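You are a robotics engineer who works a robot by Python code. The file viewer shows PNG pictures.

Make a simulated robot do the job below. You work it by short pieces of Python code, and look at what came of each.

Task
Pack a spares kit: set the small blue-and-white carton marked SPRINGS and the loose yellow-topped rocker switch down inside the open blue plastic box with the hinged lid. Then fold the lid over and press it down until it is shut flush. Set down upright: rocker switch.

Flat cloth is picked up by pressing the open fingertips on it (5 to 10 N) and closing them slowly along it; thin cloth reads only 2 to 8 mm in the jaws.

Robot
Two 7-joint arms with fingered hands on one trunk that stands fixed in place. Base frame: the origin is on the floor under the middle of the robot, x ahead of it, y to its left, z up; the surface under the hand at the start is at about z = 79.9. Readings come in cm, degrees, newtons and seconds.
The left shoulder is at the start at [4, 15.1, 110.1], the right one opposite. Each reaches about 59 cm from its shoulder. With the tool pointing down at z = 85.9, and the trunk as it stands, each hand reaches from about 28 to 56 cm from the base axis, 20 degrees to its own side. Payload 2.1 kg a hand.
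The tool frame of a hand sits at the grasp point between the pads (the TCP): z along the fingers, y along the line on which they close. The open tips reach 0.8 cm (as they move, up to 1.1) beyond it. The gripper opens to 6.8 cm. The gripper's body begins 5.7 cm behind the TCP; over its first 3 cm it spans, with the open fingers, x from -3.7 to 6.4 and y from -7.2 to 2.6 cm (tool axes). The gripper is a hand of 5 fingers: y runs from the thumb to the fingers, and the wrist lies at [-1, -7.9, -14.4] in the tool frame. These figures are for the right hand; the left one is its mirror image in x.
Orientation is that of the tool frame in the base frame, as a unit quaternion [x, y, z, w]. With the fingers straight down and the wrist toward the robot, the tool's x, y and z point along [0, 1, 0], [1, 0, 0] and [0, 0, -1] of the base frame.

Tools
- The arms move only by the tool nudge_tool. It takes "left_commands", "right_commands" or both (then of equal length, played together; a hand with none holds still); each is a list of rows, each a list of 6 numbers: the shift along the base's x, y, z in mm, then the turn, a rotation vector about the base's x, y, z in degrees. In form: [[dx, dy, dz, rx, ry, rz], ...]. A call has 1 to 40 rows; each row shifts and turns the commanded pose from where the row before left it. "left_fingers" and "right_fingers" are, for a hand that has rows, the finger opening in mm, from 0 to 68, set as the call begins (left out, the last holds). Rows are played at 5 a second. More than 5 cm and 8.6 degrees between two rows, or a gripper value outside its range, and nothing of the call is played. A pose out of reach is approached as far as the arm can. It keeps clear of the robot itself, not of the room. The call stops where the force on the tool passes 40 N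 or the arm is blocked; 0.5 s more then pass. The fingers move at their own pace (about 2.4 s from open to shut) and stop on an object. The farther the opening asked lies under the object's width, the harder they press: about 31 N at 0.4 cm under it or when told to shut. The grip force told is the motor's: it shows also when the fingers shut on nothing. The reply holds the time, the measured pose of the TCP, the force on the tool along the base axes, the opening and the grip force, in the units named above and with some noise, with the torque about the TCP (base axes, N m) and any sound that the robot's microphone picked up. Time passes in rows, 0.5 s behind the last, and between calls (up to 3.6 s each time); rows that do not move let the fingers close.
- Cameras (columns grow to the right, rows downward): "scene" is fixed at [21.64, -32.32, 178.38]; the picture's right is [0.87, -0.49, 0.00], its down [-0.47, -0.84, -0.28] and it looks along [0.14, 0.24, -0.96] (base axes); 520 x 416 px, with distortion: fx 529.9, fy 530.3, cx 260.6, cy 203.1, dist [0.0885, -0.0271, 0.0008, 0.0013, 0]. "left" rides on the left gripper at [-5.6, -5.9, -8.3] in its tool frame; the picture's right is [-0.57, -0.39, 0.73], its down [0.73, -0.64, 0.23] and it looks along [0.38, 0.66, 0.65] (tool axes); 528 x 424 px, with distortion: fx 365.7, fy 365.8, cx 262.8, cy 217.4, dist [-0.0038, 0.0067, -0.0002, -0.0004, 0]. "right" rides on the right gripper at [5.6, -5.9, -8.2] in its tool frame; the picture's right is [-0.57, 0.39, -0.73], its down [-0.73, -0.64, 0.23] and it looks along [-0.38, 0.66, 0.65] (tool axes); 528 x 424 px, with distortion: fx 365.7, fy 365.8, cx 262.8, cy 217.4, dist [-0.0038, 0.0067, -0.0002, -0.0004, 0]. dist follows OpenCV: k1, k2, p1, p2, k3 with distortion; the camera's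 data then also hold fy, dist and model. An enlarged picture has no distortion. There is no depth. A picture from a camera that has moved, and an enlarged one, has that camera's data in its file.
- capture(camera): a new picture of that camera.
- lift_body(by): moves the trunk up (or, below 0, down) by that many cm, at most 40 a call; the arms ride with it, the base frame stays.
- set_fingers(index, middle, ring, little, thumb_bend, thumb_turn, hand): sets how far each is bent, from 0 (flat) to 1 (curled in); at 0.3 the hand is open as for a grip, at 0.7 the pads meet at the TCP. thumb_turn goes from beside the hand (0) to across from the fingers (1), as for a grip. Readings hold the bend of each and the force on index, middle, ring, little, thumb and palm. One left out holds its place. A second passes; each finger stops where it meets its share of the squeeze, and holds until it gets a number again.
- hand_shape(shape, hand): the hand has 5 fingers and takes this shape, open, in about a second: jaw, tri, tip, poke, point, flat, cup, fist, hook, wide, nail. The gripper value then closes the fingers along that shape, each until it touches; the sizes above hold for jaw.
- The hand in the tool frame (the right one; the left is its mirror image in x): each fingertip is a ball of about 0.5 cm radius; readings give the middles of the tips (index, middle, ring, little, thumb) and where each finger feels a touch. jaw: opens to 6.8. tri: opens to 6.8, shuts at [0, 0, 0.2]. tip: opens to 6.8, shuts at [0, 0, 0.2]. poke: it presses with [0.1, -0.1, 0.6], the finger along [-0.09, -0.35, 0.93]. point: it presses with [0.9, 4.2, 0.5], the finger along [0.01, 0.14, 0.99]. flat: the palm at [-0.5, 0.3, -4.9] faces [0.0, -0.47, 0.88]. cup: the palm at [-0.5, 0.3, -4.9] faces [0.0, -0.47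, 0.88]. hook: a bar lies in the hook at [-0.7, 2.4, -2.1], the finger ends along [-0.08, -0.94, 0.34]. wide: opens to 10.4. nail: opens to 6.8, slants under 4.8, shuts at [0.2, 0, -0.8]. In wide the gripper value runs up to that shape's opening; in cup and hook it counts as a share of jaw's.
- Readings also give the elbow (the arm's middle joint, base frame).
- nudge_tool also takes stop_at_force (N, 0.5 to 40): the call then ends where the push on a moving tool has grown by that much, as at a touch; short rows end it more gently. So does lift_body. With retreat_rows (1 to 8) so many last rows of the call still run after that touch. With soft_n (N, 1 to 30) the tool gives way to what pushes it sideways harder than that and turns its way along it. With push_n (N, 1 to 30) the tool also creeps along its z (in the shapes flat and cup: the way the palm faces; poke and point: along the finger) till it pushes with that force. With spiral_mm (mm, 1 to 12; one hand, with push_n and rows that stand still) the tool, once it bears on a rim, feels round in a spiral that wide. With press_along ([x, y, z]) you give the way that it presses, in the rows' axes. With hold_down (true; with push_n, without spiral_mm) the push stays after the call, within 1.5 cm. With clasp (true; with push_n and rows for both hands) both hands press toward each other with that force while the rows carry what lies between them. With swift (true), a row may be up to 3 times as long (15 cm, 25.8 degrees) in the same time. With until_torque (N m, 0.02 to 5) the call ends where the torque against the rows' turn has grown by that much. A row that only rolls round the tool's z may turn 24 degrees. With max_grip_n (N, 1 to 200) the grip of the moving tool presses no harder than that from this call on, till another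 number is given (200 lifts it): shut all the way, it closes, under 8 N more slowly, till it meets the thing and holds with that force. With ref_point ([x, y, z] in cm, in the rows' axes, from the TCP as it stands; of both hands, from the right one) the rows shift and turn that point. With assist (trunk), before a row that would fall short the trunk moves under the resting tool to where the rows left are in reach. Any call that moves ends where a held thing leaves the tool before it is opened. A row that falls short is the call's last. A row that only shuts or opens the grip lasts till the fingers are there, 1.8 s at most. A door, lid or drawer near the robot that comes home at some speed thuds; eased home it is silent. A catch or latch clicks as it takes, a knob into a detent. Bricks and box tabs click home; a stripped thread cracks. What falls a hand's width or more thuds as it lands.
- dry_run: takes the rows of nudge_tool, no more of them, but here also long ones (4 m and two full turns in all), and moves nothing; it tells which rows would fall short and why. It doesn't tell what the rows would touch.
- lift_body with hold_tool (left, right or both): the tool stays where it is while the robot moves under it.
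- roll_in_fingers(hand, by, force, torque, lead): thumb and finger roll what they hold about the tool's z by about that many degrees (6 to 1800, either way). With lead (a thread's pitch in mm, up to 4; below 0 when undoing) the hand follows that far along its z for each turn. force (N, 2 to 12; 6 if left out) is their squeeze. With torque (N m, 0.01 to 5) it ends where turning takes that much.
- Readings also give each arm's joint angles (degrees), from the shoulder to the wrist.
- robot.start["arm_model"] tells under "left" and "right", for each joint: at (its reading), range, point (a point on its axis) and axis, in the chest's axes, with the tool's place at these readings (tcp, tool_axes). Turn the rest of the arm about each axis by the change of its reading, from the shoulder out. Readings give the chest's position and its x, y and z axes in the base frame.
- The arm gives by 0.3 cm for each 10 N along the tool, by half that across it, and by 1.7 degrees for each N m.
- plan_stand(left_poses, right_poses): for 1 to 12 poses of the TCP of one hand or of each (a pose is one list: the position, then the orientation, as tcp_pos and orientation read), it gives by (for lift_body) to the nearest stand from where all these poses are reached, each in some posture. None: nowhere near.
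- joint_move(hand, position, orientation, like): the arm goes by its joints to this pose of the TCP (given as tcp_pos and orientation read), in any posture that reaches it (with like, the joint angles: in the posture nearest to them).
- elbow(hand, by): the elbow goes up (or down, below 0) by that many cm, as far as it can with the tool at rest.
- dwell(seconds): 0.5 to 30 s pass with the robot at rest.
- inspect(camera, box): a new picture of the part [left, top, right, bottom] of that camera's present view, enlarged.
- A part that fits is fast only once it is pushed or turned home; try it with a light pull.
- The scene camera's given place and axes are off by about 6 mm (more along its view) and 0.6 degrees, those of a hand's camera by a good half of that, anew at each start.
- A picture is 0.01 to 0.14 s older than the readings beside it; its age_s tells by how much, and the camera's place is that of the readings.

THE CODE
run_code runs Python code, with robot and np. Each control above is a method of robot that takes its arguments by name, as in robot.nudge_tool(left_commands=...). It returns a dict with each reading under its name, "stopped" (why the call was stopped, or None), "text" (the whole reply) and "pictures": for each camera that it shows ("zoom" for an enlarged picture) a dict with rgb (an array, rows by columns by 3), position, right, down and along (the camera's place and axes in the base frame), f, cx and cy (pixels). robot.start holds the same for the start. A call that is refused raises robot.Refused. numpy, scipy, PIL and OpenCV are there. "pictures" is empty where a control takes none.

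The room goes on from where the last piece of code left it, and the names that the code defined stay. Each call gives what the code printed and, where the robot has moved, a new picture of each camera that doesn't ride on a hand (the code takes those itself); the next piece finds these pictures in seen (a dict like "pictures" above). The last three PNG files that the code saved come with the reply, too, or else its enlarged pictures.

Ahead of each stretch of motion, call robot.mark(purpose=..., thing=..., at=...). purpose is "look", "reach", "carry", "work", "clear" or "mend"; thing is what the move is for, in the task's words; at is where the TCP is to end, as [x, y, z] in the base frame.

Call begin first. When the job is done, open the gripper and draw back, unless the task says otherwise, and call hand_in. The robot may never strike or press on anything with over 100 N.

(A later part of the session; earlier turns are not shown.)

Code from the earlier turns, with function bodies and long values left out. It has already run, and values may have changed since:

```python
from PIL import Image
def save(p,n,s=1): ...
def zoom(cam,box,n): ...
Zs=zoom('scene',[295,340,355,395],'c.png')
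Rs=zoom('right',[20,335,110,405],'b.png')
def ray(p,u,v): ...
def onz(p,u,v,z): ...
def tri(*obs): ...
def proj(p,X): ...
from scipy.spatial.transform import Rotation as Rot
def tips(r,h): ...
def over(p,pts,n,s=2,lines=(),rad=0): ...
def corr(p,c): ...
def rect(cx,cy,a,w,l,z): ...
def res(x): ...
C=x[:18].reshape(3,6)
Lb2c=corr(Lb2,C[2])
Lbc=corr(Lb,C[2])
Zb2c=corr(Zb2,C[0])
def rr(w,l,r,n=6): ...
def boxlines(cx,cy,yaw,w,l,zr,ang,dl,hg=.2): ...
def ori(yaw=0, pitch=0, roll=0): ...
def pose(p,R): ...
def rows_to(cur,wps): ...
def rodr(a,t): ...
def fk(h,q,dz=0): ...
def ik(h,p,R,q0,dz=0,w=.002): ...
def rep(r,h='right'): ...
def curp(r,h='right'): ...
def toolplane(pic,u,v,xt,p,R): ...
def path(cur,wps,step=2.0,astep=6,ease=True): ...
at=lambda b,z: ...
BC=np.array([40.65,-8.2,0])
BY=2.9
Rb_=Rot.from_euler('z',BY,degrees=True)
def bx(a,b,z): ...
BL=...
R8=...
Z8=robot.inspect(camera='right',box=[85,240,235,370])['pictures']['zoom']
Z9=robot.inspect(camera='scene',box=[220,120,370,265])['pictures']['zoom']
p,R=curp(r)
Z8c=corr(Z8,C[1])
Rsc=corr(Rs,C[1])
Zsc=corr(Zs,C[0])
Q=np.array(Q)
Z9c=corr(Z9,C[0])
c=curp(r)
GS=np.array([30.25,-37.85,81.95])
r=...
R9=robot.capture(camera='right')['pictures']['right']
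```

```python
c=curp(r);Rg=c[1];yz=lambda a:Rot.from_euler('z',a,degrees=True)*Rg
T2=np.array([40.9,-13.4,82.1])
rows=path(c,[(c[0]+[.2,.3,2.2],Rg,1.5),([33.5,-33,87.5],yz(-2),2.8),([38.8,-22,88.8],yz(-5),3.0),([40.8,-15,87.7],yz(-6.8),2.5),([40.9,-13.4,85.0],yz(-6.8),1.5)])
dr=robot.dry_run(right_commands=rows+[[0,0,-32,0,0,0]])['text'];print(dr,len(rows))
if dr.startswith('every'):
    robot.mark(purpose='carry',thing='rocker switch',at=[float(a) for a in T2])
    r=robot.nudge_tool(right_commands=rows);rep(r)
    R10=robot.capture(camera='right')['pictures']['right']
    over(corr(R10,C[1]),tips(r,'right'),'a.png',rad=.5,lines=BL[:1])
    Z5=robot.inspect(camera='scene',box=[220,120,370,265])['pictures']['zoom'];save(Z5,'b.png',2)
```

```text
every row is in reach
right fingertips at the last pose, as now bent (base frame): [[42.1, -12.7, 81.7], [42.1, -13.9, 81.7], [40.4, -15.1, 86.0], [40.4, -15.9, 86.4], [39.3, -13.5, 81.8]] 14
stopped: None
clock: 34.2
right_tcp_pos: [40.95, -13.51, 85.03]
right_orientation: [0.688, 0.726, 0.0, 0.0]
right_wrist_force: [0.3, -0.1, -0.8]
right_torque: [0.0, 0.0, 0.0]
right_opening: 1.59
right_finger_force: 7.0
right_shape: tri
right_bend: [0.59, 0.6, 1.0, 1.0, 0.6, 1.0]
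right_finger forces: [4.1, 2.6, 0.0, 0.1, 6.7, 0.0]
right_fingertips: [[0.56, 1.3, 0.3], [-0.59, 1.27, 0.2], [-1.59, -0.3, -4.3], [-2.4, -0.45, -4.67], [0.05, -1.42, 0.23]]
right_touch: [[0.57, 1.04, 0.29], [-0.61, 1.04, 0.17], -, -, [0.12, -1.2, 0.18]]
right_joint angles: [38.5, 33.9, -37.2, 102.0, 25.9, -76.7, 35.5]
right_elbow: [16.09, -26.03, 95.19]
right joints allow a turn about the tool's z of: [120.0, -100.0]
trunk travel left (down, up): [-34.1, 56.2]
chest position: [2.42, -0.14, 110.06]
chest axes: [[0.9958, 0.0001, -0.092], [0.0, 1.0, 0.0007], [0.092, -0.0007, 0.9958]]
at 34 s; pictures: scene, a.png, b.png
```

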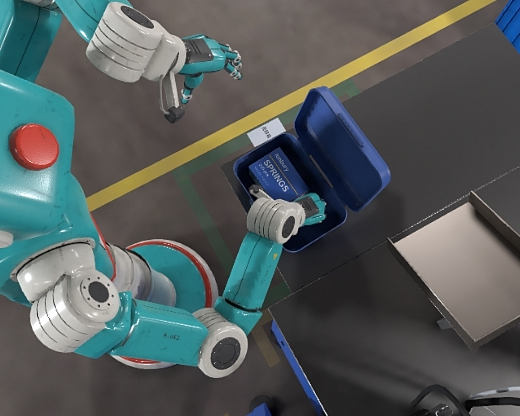

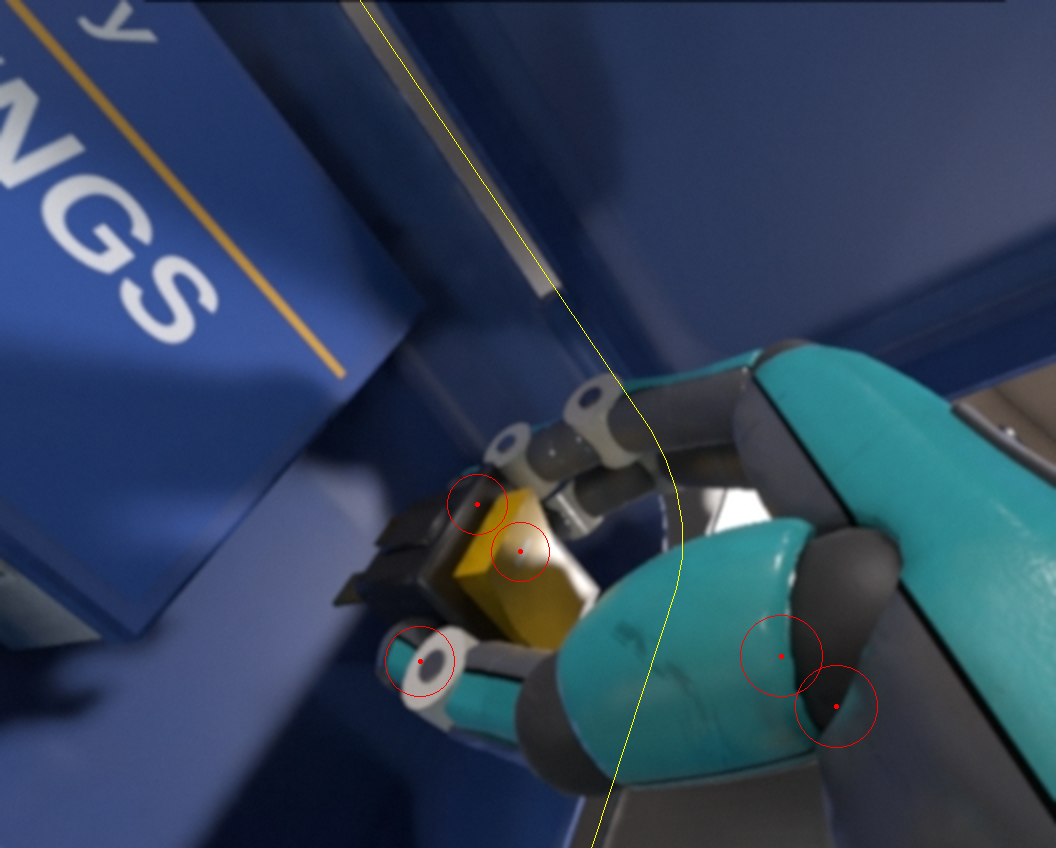

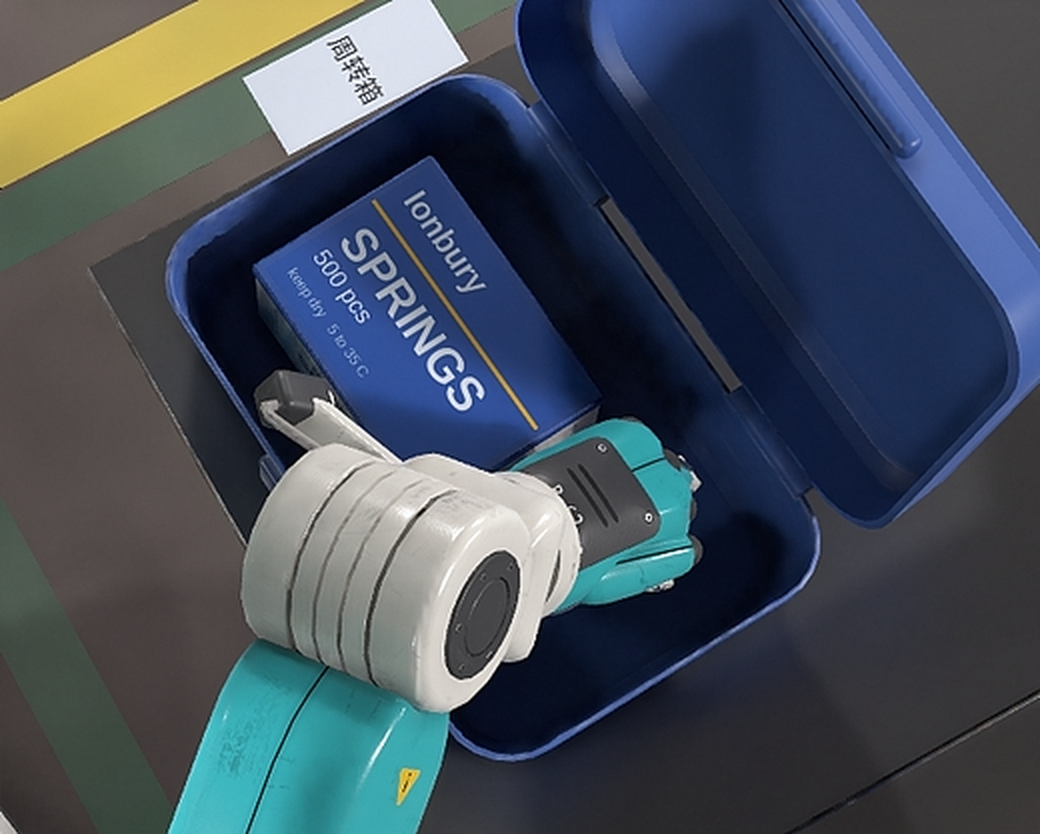

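```python
robot.mark(purpose='carry',thing='rocker switch',at=[40.9,-13.5,82.1])
rows=[[0,0,-10,0,0,0]]*2+[[0,0,-3,0,0,0]]+[[0,0,-1.5,0,0,0]]*8
r=robot.nudge_tool(right_commands=rows,stop_at_force=2.0);rep(r)
R11=robot.capture(camera='right')['pictures']['right']
over(corr(R11,C[1]),tips(r,'right'),'a.png',rad=.5)
```

```text
stopped: stopped in row 10 (right hand): the force on the tool changed by as much as was asked; the commanded pose now lies on the row's line, as far along as the tool got
clock: 37.2
right_tcp_pos: [40.92, -13.59, 82.18]
right_orientation: [0.688, 0.726, 0.0, 0.0]
right_wrist_force: [0.7, 0.4, 0.0]
right_torque: [-0.04, -0.02, 0.04]
right_opening: 1.72
right_finger_force: 6.8
right_shape: tri
right_bend: [0.6, 0.61, 1.0, 1.0, 0.6, 1.0]
right_finger forces: [4.5, 2.4, 0.1, 0.1, 6.7, 0.1]
right_fingertips: [[0.56, 1.32, 0.31], [-0.64, 1.29, 0.2], [-1.59, -0.3, -4.3], [-2.4, -0.45, -4.67], [0.06, -1.47, 0.21]]
right_touch: [[0.52, 1.01, 0.35], [-0.63, 1.04, 0.25], -, -, [0.14, -1.21, 0.19]]
right_joint angles: [35.5, 32.7, -38.4, 97.4, 23.0, -70.5, 35.2]
right_elbow: [15.21, -25.37, 94.69]
right joints allow a turn about the tool's z of: [110.0, -100.0]
trunk travel left (down, up): [-34.1, 56.3]
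chest position: [2.42, -0.13, 110.06]
chest axes: [[0.9958, 0.0001, -0.092], [0.0, 1.0, 0.0007], [0.092, -0.0007, 0.9958]]
stopped in row 10 (right hand): the force on the tool changed by as much as was asked; the commanded pose now lies on the row's line, as far along as the tool got
at 37 s; pictures: scene, a.png
```

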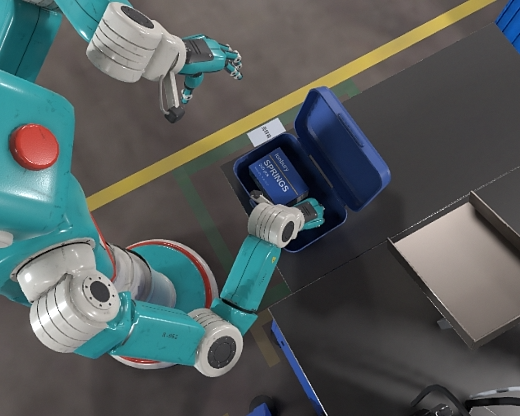

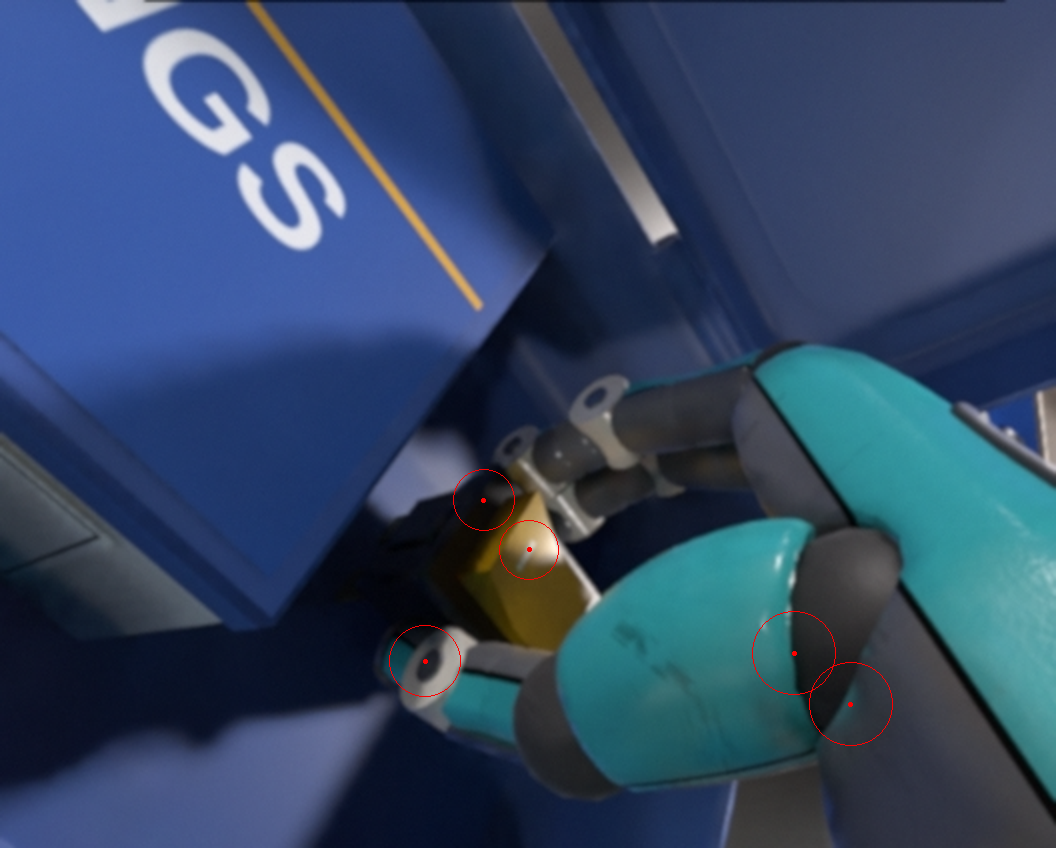

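```python
c=curp(r)
rows=[[0]*6]*4+path(c,[(c[0]+[0,0,3],c[1],1.3),([41.3,-12,91],ori(3,1),2.5),([44,-9,99],ori(3,4),2.8)])
dr=robot.dry_run(right_commands=rows)['text'];print(dr,len(rows))
if dr.startswith('every'):
    robot.mark(purpose='clear',thing='rocker switch',at=[44,-9,99])
    r=robot.nudge_tool(right_commands=rows,right_fingers=45);rep(r)
    R12=robot.capture(camera='right')['pictures']['right']
    over(corr(R12,C[1]),tips(r,'right'),'a.png',rad=.5,lines=BL)
    Z5=robot.inspect(camera='scene',box=[220,120,370,265])['pictures']['zoom'];save(Z5,'b.png',2)
    L1=robot.capture(camera='left')['pictures']['left'];save(L1,'c.png',2)
```

```text
every row is in reach
right fingertips at the last pose, as now bent (base frame): [[45.2, -8.3, 98.7], [45.2, -9.5, 98.8], [43.3, -10.5, 103.2], [43.3, -11.3, 103.5], [42.4, -8.8, 98.6]] 13
stopped: None
clock: 41.1
right_tcp_pos: [43.84, -8.87, 98.87]
right_orientation: [0.687, 0.726, 0.026, 0.023]
right_wrist_force: [0.1, -0.5, 0.1]
right_torque: [-0.03, -0.02, -0.03]
right_opening: 4.75
right_finger_force: 0.0
right_shape: tri
right_bend: [0.43, 0.44, 0.96, 0.97, 0.42, 0.99]
right_finger forces: [0.1, 0.0, 0.0, 0.1, 0.1, 0.0]
right_fingertips: [[0.63, 2.71, 0.31], [-0.5, 2.74, 0.25], [-1.61, -0.52, -3.68], [-2.41, -0.51, -4.05], [-0.05, -2.76, 0.25]]
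right_joint angles: [63.4, 21.7, -36.0, 99.8, 29.5, -99.1, 35.7]
right_elbow: [22.79, -21.82, 101.02]
right joints allow a turn about the tool's z of: [100.0, -100.0]
trunk travel left (down, up): [-34.1, 56.3]
chest position: [2.46, -0.1, 110.06]
chest axes: [[0.9957, 0.0, -0.0924], [0.0, 1.0, 0.0003], [0.0924, -0.0003, 0.9957]]
at 41 s; pictures: scene, a.png, b.png, c.png
```

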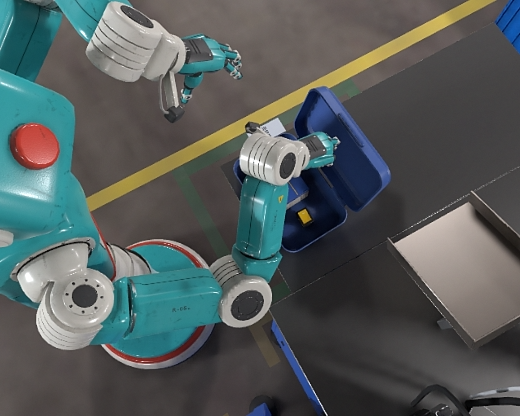

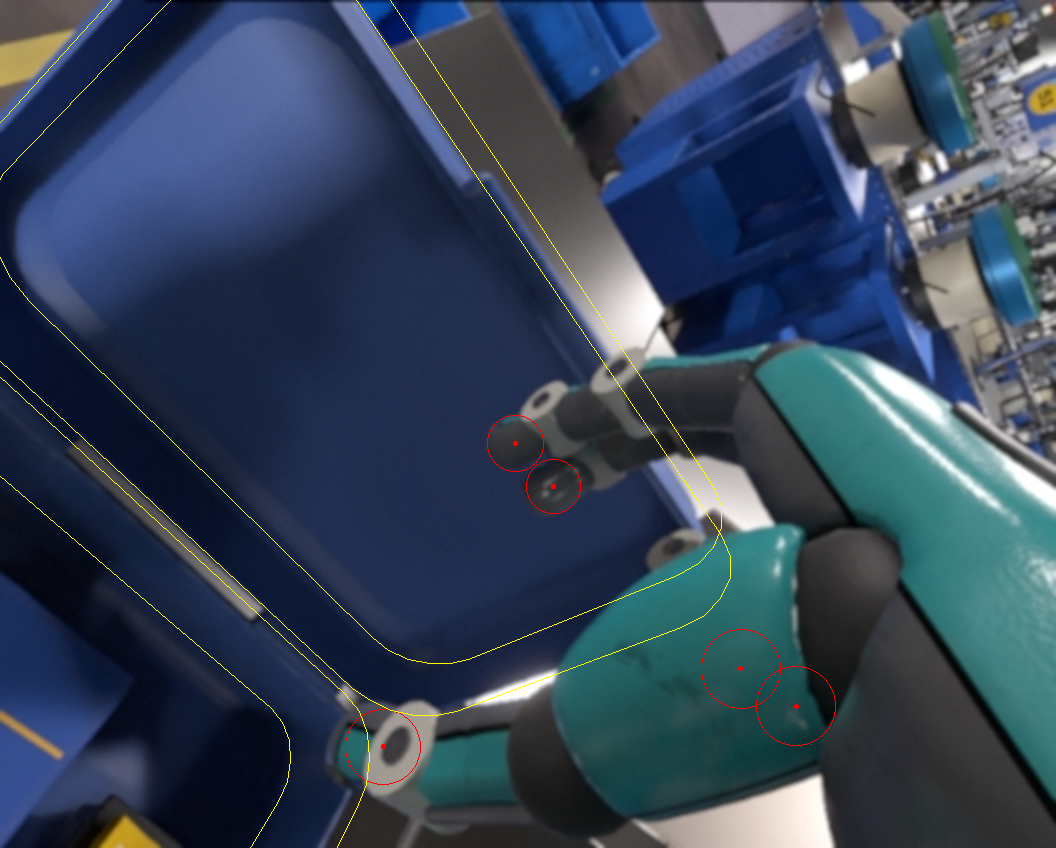

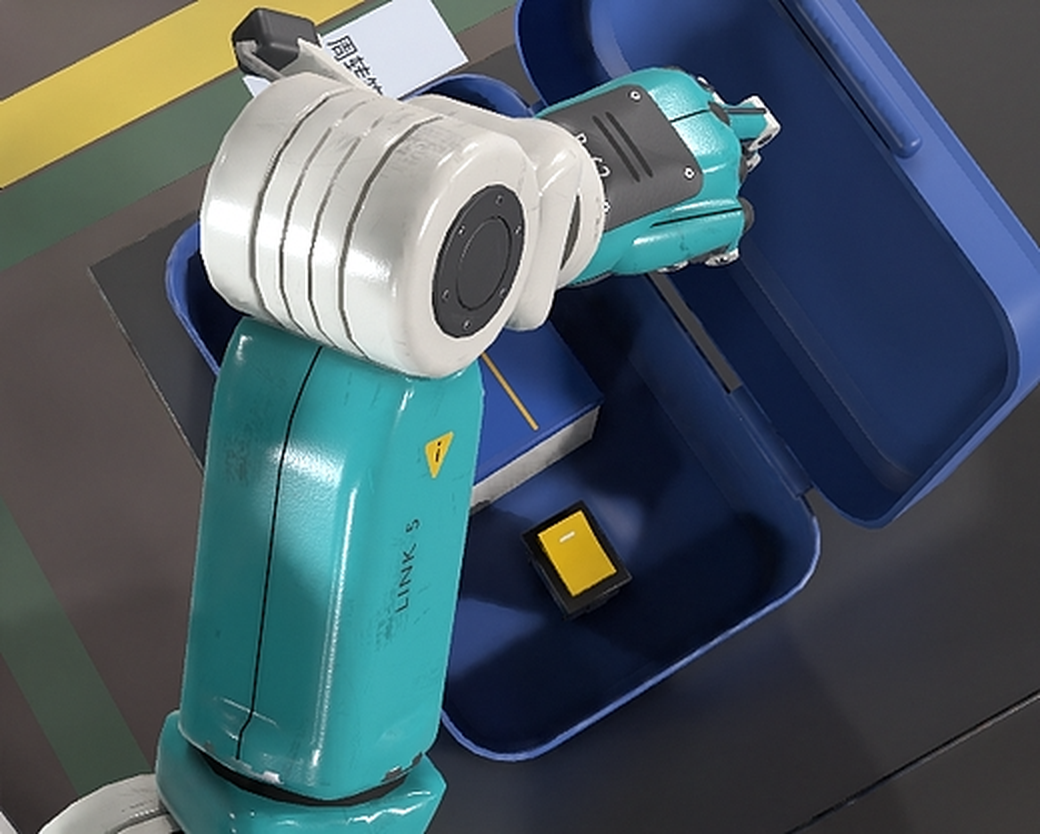

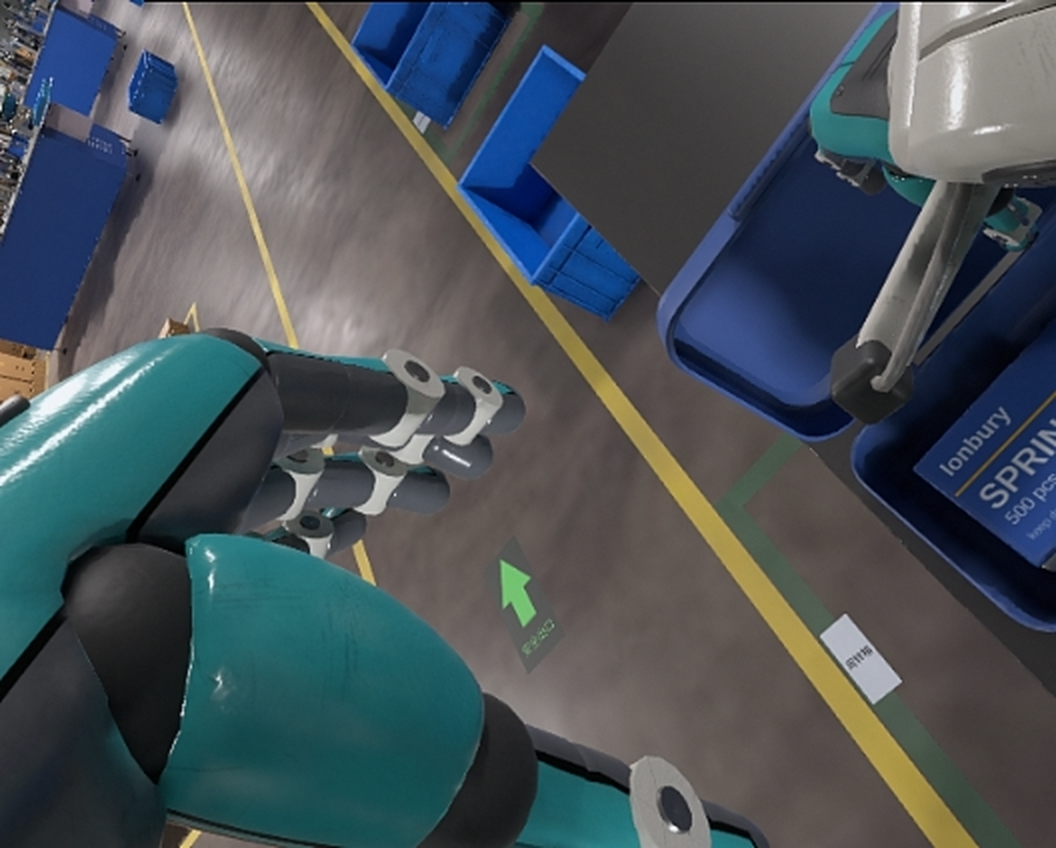

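```python
R12c=corr(R12,C[1]);R11c=corr(R11,C[1]);R10c=corr(R10,C[1])
loc=lambda X:Rb_.inv().apply(X-BC)
for n,o in [('latchL',[(R12c,484/2,182/2),(Zb2c,261,104),(Lbc,120,272)]),('gapL',[(R12c,73/2,446/2),(Zb2c,167,231.5),(Lb2c,350.5,76)]),('gapR',[(R12c,256/2,615/2),(R11c,666/2,239/2),(R10c,551/2,292/2),(Zb2c,238,333),(Lbc,488.5,302.5)])]:
    X,e=tri(*o);print(n,X,e,loc(X))
H=np.array([7.1,84.3])
def lidab(pic,u,v,th=106,b=None,a=None):
    o,d=ray(pic,u,v);o=loc(o)[[0,2]]-H;d=Rb_.inv().apply(d)[[0,2]]
    t=np.radians(th);M=np.array([[-np.cos(t),np.sin(t)],[np.sin(t),np.cos(t)]]);o=M@o;d=M@d
    return o+d*((b-o[1])/d[1] if b is not None else (a-o[0])/d[0])
Ze=robot.inspect(camera='scene',box=[340,150,400,215])['pictures']['zoom'];save(Ze,'a.png',2)
print('rim',lidab(Zb2c,372,268,b=0),'wall end',lidab(Zb2c,392,257,a=13.8),'sil',lidab(Zb2c,400,253,a=13.0),lidab(Zb2c,400,253,a=13.5))
print('R12 rim',lidab(R12c,335/2,0,b=0),lidab(R12c,360/2,0,b=0),lidab(R12c,360/2,0,a=13.8))
print('inner back', lidab(R12c,370/2,625/2,a=.7),lidab(R12c,385/2,610/2,a=1.3))
```

```text
latchL [52.1  -4.36 97.85] 0.09 [11.63  3.26 97.85]
gapL [47.67 -4.02 84.24] 0.21 [ 7.22  3.82 84.24]
gapR [ 48.08 -11.72  84.09] 0.26 [ 7.24 -3.89 84.09]
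rim [14.39  0.  ] wall end [13.8   1.91] sil [13.    3.11] [13.5   2.72]
R12 rim [13.94  0.  ] [14.36  0.  ] [13.8   2.02]
inner back [0.7  2.37] [1.3  2.83]
at 41 s; pictures: a.png
```

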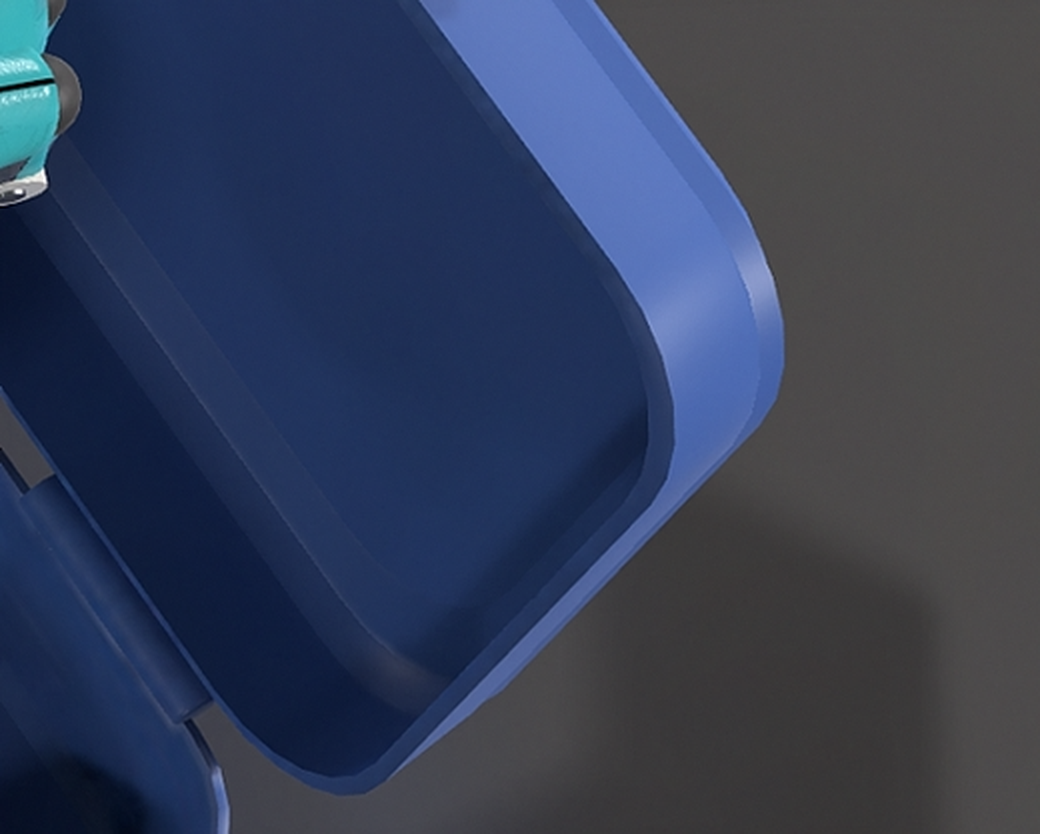

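```python
H=np.array([7.2,84.2]);YL=.4
def lidpt(th,a,b,y=YL):
    t=np.radians(th);q=H+a*np.array([-np.cos(t),np.sin(t)])+b*np.array([np.sin(t),np.cos(t)]);return bx(q[0],y,q[1])
def lidpose(th,phi,h,af=12.1,bf=3.6):
    R=ori(BY,phi);return lidpt(th,af,bf)-R.apply([0,h,.25]),R
c=curp(r)
TI=lidpt(106,11.7,1.6);print(TI)
rowsA=path(c,[([47,-8,99.9],ori(BY,7),2.2),([51,-7.3,99.3],ori(BY,8),2.0),(TI+[-.1,0,1.8],ori(BY,7),1.5),(TI,ori(BY,6),1.2)])
def phi(th): return np.interp(th,[35,90,106],[48,9,6])
arc=[lidpose(t,phi(t),2.9) for t in (100,90,80,70,60,50,40,35)]
print(np.array([a[0] for a in arc]))
rowsB=rows_to((TI,ori(BY,6)),arc+[lidpose(20,48,3.9),lidpose(10,45,3.9),lidpose(0,40,3.9)])
print(robot.dry_run(right_commands=rowsA+rowsB)['text'],len(rowsA))
q=np.array(r['right_joint angles'])
for a in arc+[lidpose(20,48,3.9),lidpose(10,45,3.9),lidpose(0,40,3.9),lidpose(0,25,3.9)]:
    q,e=ik('right',a[0],a[1],q);pts=fk('right',q)[2];print(q.round(),round(e,2),pts[3],pts[5])
```

```text
[52.58 -7.2  95.01]
[[50.55 -7.3  95.38]
 [48.52 -7.4  96.09]
 [46.41 -7.51 96.18]
 [44.31 -7.61 95.89]
 [42.26 -7.72 95.23]
 [40.35 -7.81 94.22]
 [38.63 -7.9  92.88]
 [37.86 -7.94 92.1 ]]
every row is in reach
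right fingertips at the last pose, as now bent (base frame): [[34.8, -7.5, 87.0], [34.8, -8.7, 87.1], [29.9, -9.9, 88.0], [29.7, -10.7, 88.3], [30.6, -8.3, 83.6]] 9
[ 68.  12. -41.  69.  24. -76.  29.] 0.0 [ 24.18 -18.07 102.  ] [ 40.97  -8.78 108.66]
[ 64.  16. -40.  82.  22. -81.  33.] 0.0 [ 23.34 -19.54 100.72] [ 38.5   -8.9  109.06]
[ 56.  21. -40.  97.  17. -81.  38.] 0.0 [ 21.59 -21.35  98.54] [ 34.88  -9.09 107.8 ]
[ 49.  25. -41. 110.   9. -79.  43.] 0.0 [ 19.54 -22.83  96.65] [ 31.43  -9.26 105.99]
[ 41.  29. -42. 119.  -1. -75.  48.] 0.0 [ 17.16 -24.05  94.95] [ 28.24  -9.42 103.66]
[ 32.  31. -43. 125. -14. -70.  54.] 0.0 [ 14.43 -25.    93.48] [ 25.4   -9.57 100.85]
[ 23.  33. -45. 127. -29. -62.  61.] 0.0 [ 11.51 -25.6   92.31] [22.98 -9.69 97.6 ]
[ 18.  34. -45. 126. -38. -58.  66.] 0.0 [ 10.06 -25.72  91.84] [21.94 -9.74 95.84]
[  9.  35. -47. 126. -50. -56.  74.] 0.0 [  7.02 -26.25  91.4 ] [18.99 -9.89 92.73]
[  6.  36. -48. 126. -51. -57.  75.] 0.0 [  6.08 -26.45  91.39] [17.91 -9.95 91.84]
[  5.  37. -49. 126. -47. -58.  74.] 0.0 [  5.69 -26.61  91.44] [17.35 -9.98 91.41]
[ 14.  37. -48. 134. -20. -73.  59.] 0.0 [  8.51 -26.89  92.1 ] [18.91 -9.9  96.06]
at 41 s; pictures: scene
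```

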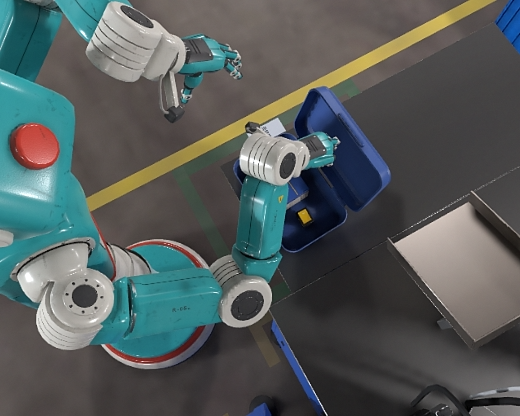

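```python
robot.mark(purpose='reach',thing='hinged lid of the blue box',at=[float(a) for a in TI])
r=robot.hand_shape(shape='jaw',hand='right')
r=robot.nudge_tool(right_commands=rowsA,max_grip_n=200);rep(r)
R13=robot.capture(camera='right')['pictures']['right']
over(corr(R13,C[1]),tips(r,'right'),'a.png',rad=.5)
Z5=robot.inspect(camera='scene',box=[220,75,410,265])['pictures']['zoom'];over(corr(Z5,C[0]),tips(r,'right'),'b.png',lines=BL[:1],rad=.5)
```

```text
stopped: None
clock: 45.0
right_tcp_pos: [52.57, -7.2, 95.19]
right_orientation: [0.69, 0.722, 0.042, 0.039]
right_wrist_force: [0.5, 0.8, -0.2]
right_torque: [-0.02, 0.04, -0.02]
right_opening: 6.54
right_finger_force: 0.0
right_shape: jaw
right_bend: [0.3, 0.3, 0.3, 0.3, 0.31, 0.98]
right_finger forces: [0.1, 0.0, 0.0, 0.0, 0.0, 0.0]
right_fingertips: [[0.42, 3.82, 0.21], [-0.65, 3.89, 0.19], [-1.81, 3.89, 0.01], [-2.72, 3.78, -1.31], [-0.03, -3.87, 0.06]]
right_joint angles: [71.7, 8.7, -39.7, 58.3, 23.7, -71.7, 26.2]
right_elbow: [24.6, -16.91, 103.16]
right joints allow a turn about the tool's z of: [40.0, -40.0]
trunk travel left (down, up): [-34.1, 56.3]
chest position: [2.6, -0.12, 110.19]
chest axes: [[0.9957, 0.0, -0.0927], [0.0, 1.0, 0.0001], [0.0927, -0.0001, 0.9957]]
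at 45 s; pictures: scene, a.png, b.png
```

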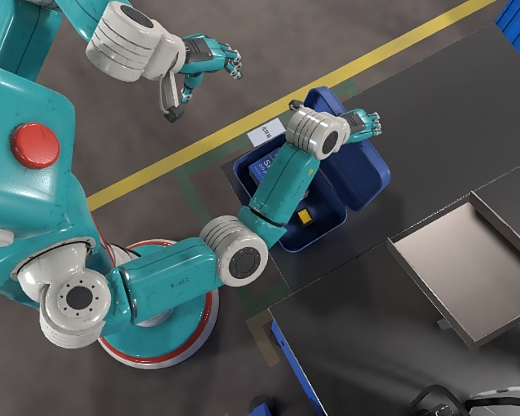

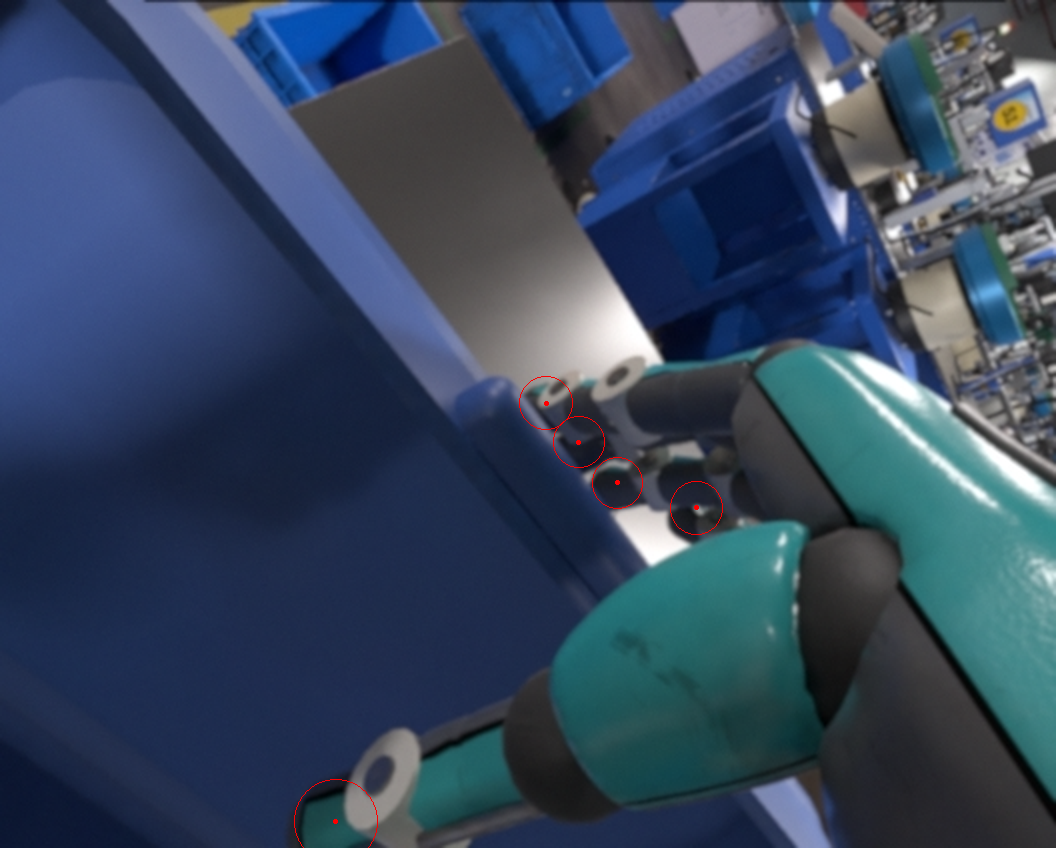

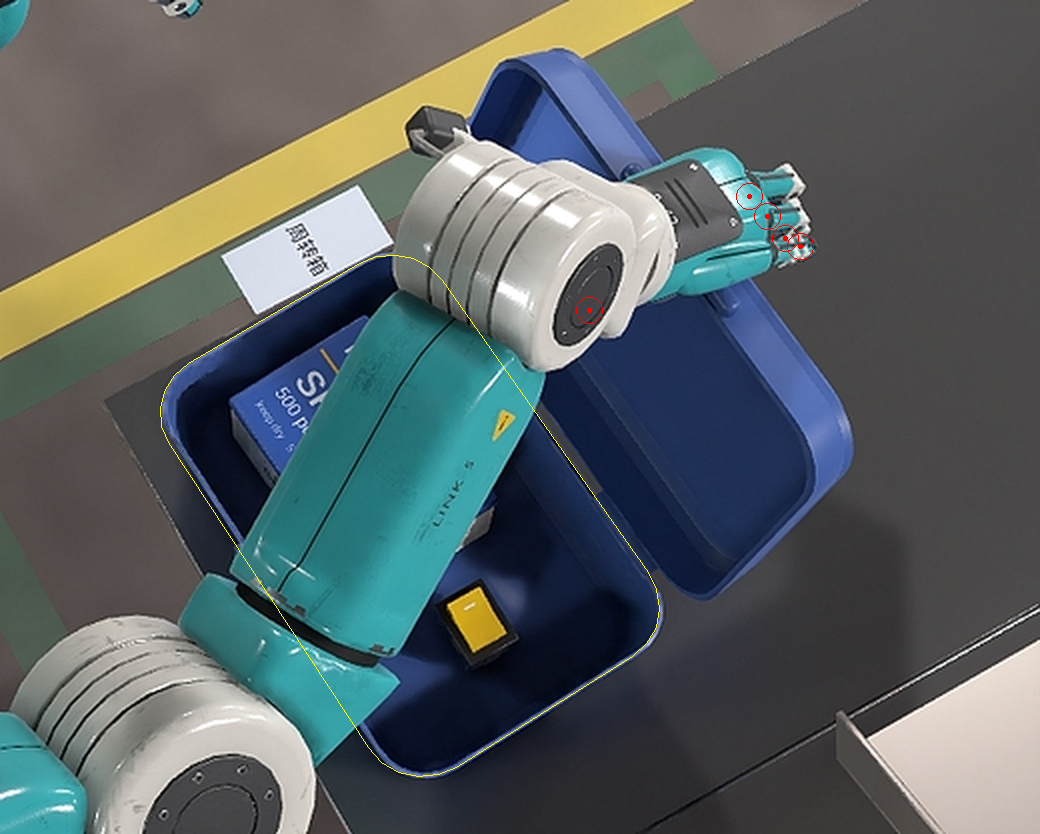

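```python
arc=[lidpose(t,phi(t),2.9) for t in (105,101,96,90,84,78,73,70)]
robot.mark(purpose='work',thing='hinged lid of the blue box',at=[float(a) for a in arc[-1][0]])
r=robot.nudge_tool(right_commands=rows_to((TI,ori(BY,6)),arc),right_fingers=48,stop_at_force=4);rep(r)
last=arc[-1]
def look():
    global Rn,Zn
    Rn=robot.capture(camera='right')['pictures']['right']
    over(corr(Rn,C[1]),tips(r,'right'),'a.png',rad=.5,lines=[])
    Zn=robot.inspect(camera='scene',box=[220,75,410,265])['pictures']['zoom'];over(corr(Zn,C[0]),tips(r,'right'),'b.png',lines=BL[:1],rad=.5)
look()
```

```text
stopped: None
clock: 49.6
right_tcp_pos: [44.41, -7.58, 96.05]
right_orientation: [0.675, 0.709, 0.147, 0.139]
right_wrist_force: [0.5, -0.1, -0.3]
right_torque: [0.0, 0.01, -0.02]
right_opening: 4.92
right_finger_force: 0.1
right_shape: jaw
right_bend: [0.42, 0.42, 0.42, 0.42, 0.41, 0.99]
right_finger forces: [0.1, 0.1, 0.0, 0.0, 0.1, 0.1]
right_fingertips: [[0.35, 2.78, 0.32], [-0.72, 2.81, 0.18], [-1.85, 2.89, 0.0], [-2.75, 2.91, -0.95], [0.0, -2.92, 0.27]]
right_joint angles: [49.6, 25.8, -41.6, 111.0, 9.3, -80.1, 44.5]
right_elbow: [19.52, -23.14, 96.69]
right joints allow a turn about the tool's z of: [100.0, -160.0]
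trunk travel left (down, up): [-34.1, 56.3]
chest position: [2.46, 0.02, 110.08]
chest axes: [[0.9958, 0.0, -0.0921], [0.0, 1.0, 0.0004], [0.0921, -0.0004, 0.9958]]
at 50 s; pictures: scene, a.png, b.png
```

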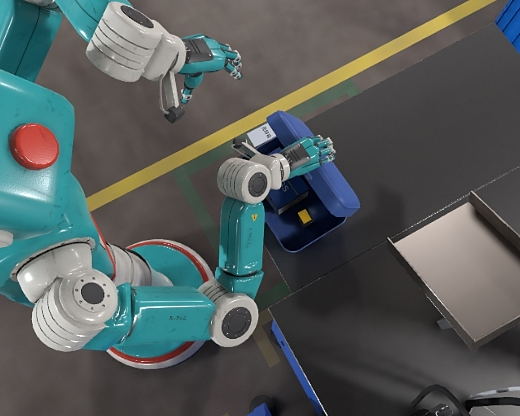

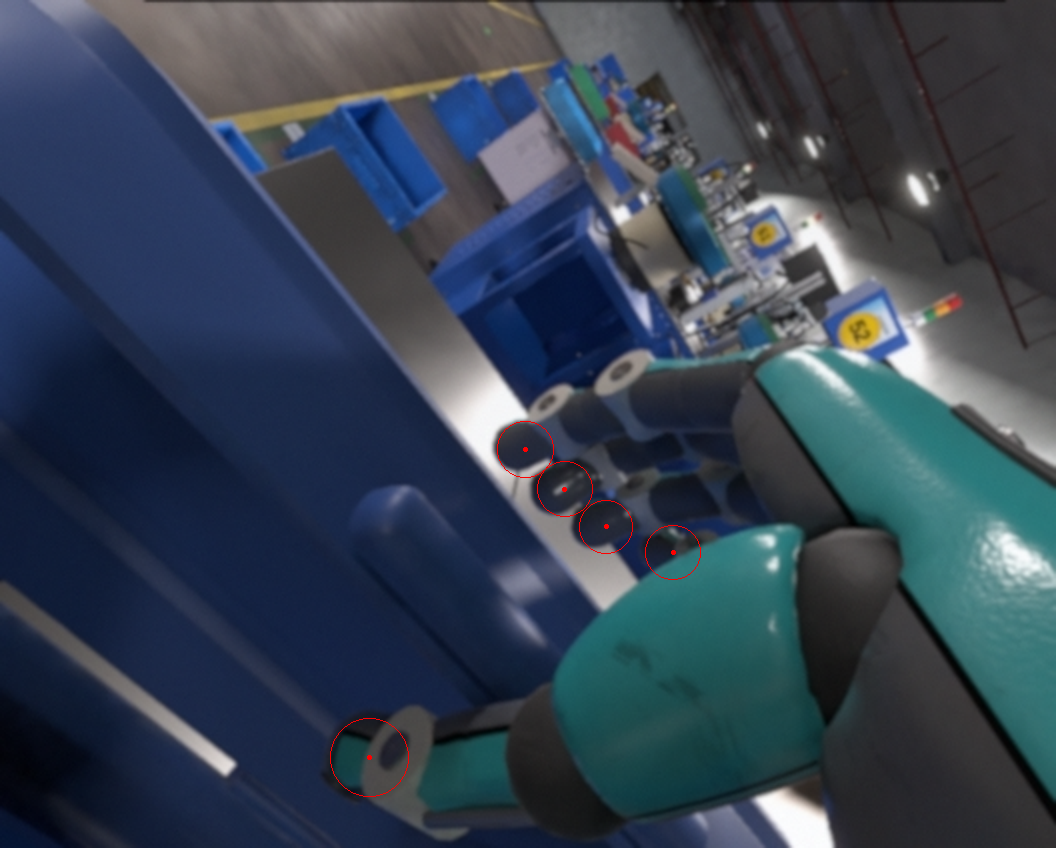

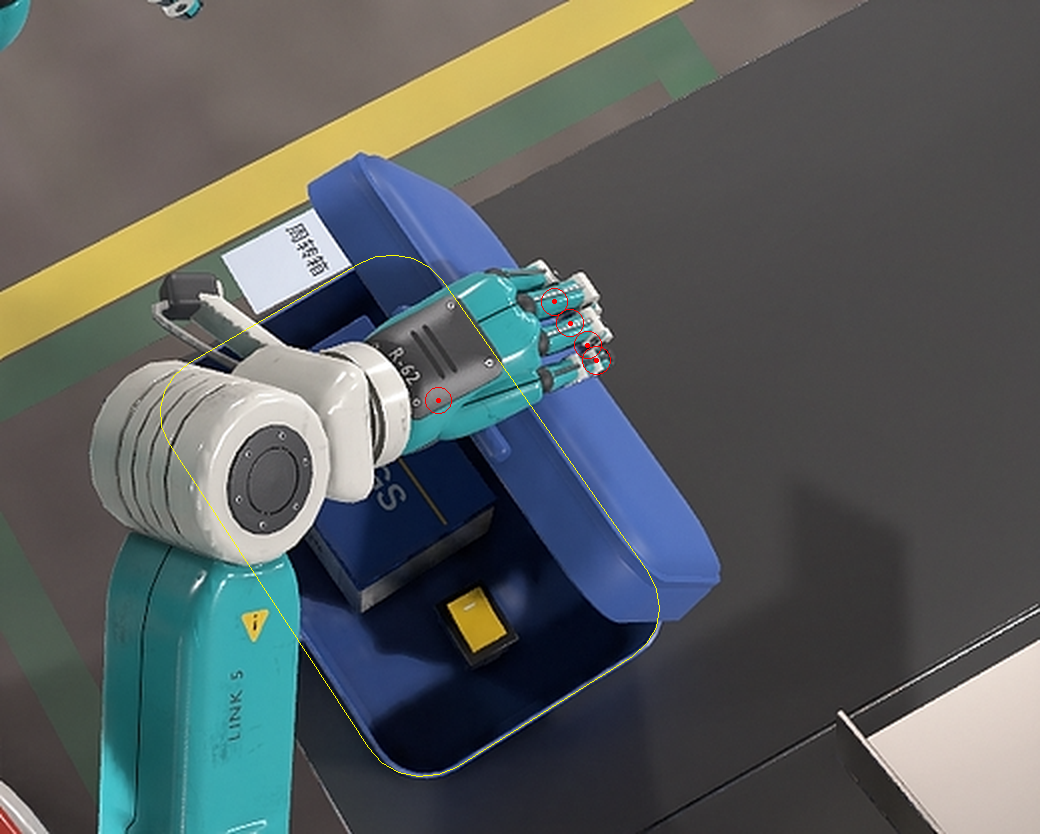

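```python
tt=loc(tips(r,'right')[4])[[0,2]]-H;print('thumb polar',np.linalg.norm(tt),np.degrees(np.arctan2(tt[1],-tt[0])))
def thumbpose(ang,rad,ph,h):
    R=ori(BY,ph);return lidpt(ang,rad,0)-R.apply([0,-h,.2]),R
a0=np.degrees(np.arctan2(tt[1],-tt[0]));r0=np.linalg.norm(tt)
angs=[a0-2.5]+list(np.linspace(a0-7,9,10))+[6.3,5.0]
arc=[thumbpose(a,np.interp(a,[5,a0],[13.2,r0]),np.interp(a,[5,20,a0],[58,54,phi(70)]),3.25 if i>0 else 3.1) for i,a in enumerate(angs)]
rows=rows_to(last,arc)
nxt=[thumbpose(4,15.9,56,3.25),lidpose(3,42,3.25,12.2),lidpose(-2,42,3.25,12.2)]
dr=robot.dry_run(right_commands=rows+rows_to(arc[-1],nxt))['text'];print(dr,np.array([a[0] for a in arc+nxt]))
if dr.startswith('every'):
    robot.mark(purpose='work',thing='hinged lid of the blue box',at=[float(a) for a in arc[-1][0]])
    r=robot.nudge_tool(right_commands=rows,right_fingers=55,stop_at_force=4);rep(r);last=arc[-1]
    look();print(loc(tips(r,'right')))
```

```text
thumb polar 12.038978441055274 60.17726288953963
every row is in reach
right fingertips at the last pose, as now bent (base frame): [[35.3, -7.6, 87.1], [35.2, -8.7, 87.2], [35.2, -9.8, 87.4], [34.7, -10.9, 88.1], [31.0, -8.2, 83.3]] [[44.08 -7.63 95.91]
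 [43.28 -7.67 95.68]
 [42.29 -7.72 95.28]
 [41.33 -7.77 94.78]
 [40.41 -7.81 94.21]
 [39.55 -7.86 93.55]
 [38.74 -7.9  92.81]
 [37.99 -7.93 92.01]
 [37.35 -7.97 91.12]
 [36.87 -7.99 90.12]
 [36.49 -8.01 89.08]
 [36.31 -8.02 88.5 ]
 [36.24 -8.02 88.21]
 [33.63 -8.16 88.12]
 [33.26 -8.17 86.44]
 [32.94 -8.19 85.38]]
stopped: None
clock: 54.9
right_tcp_pos: [36.27, -7.9, 88.53]
right_orientation: [0.605, 0.632, 0.352, 0.334]
right_wrist_force: [0.2, 0.0, -0.8]
right_torque: [0.01, 0.0, 0.01]
right_opening: 5.63
right_finger_force: 0.1
right_shape: jaw
right_bend: [0.37, 0.38, 0.38, 0.38, 0.37, 0.98]
right_finger forces: [0.0, 0.0, 0.0, 0.0, 0.5, 0.1]
right_fingertips: [[0.45, 3.2, 0.28], [-0.68, 3.26, 0.22], [-1.85, 3.22, 0.01], [-2.8, 3.28, -0.97], [0.03, -3.29, 0.23]]
right_touch: [-, -, -, -, [0.09, -2.7, -1.74]]
right_joint angles: [7.9, 32.5, -47.6, 116.5, -70.8, -50.1, 90.7]
right_elbow: [6.74, -25.45, 90.73]
right joints allow a turn about the tool's z of: [70.0, -300.0]
trunk travel left (down, up): [-34.1, 56.3]
chest position: [2.42, -0.05, 110.11]
chest axes: [[0.9958, 0.0, -0.0911], [0.0, 1.0, 0.0006], [0.0911, -0.0006, 0.9958]]
[[-2.43  0.95 91.1 ]
 [-2.45 -0.18 91.18]
 [-2.65 -1.35 91.25]
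 [-3.46 -2.3  91.82]
 [-5.91  0.57 85.62]]
at 55 s; pictures: scene, a.png, b.png
```

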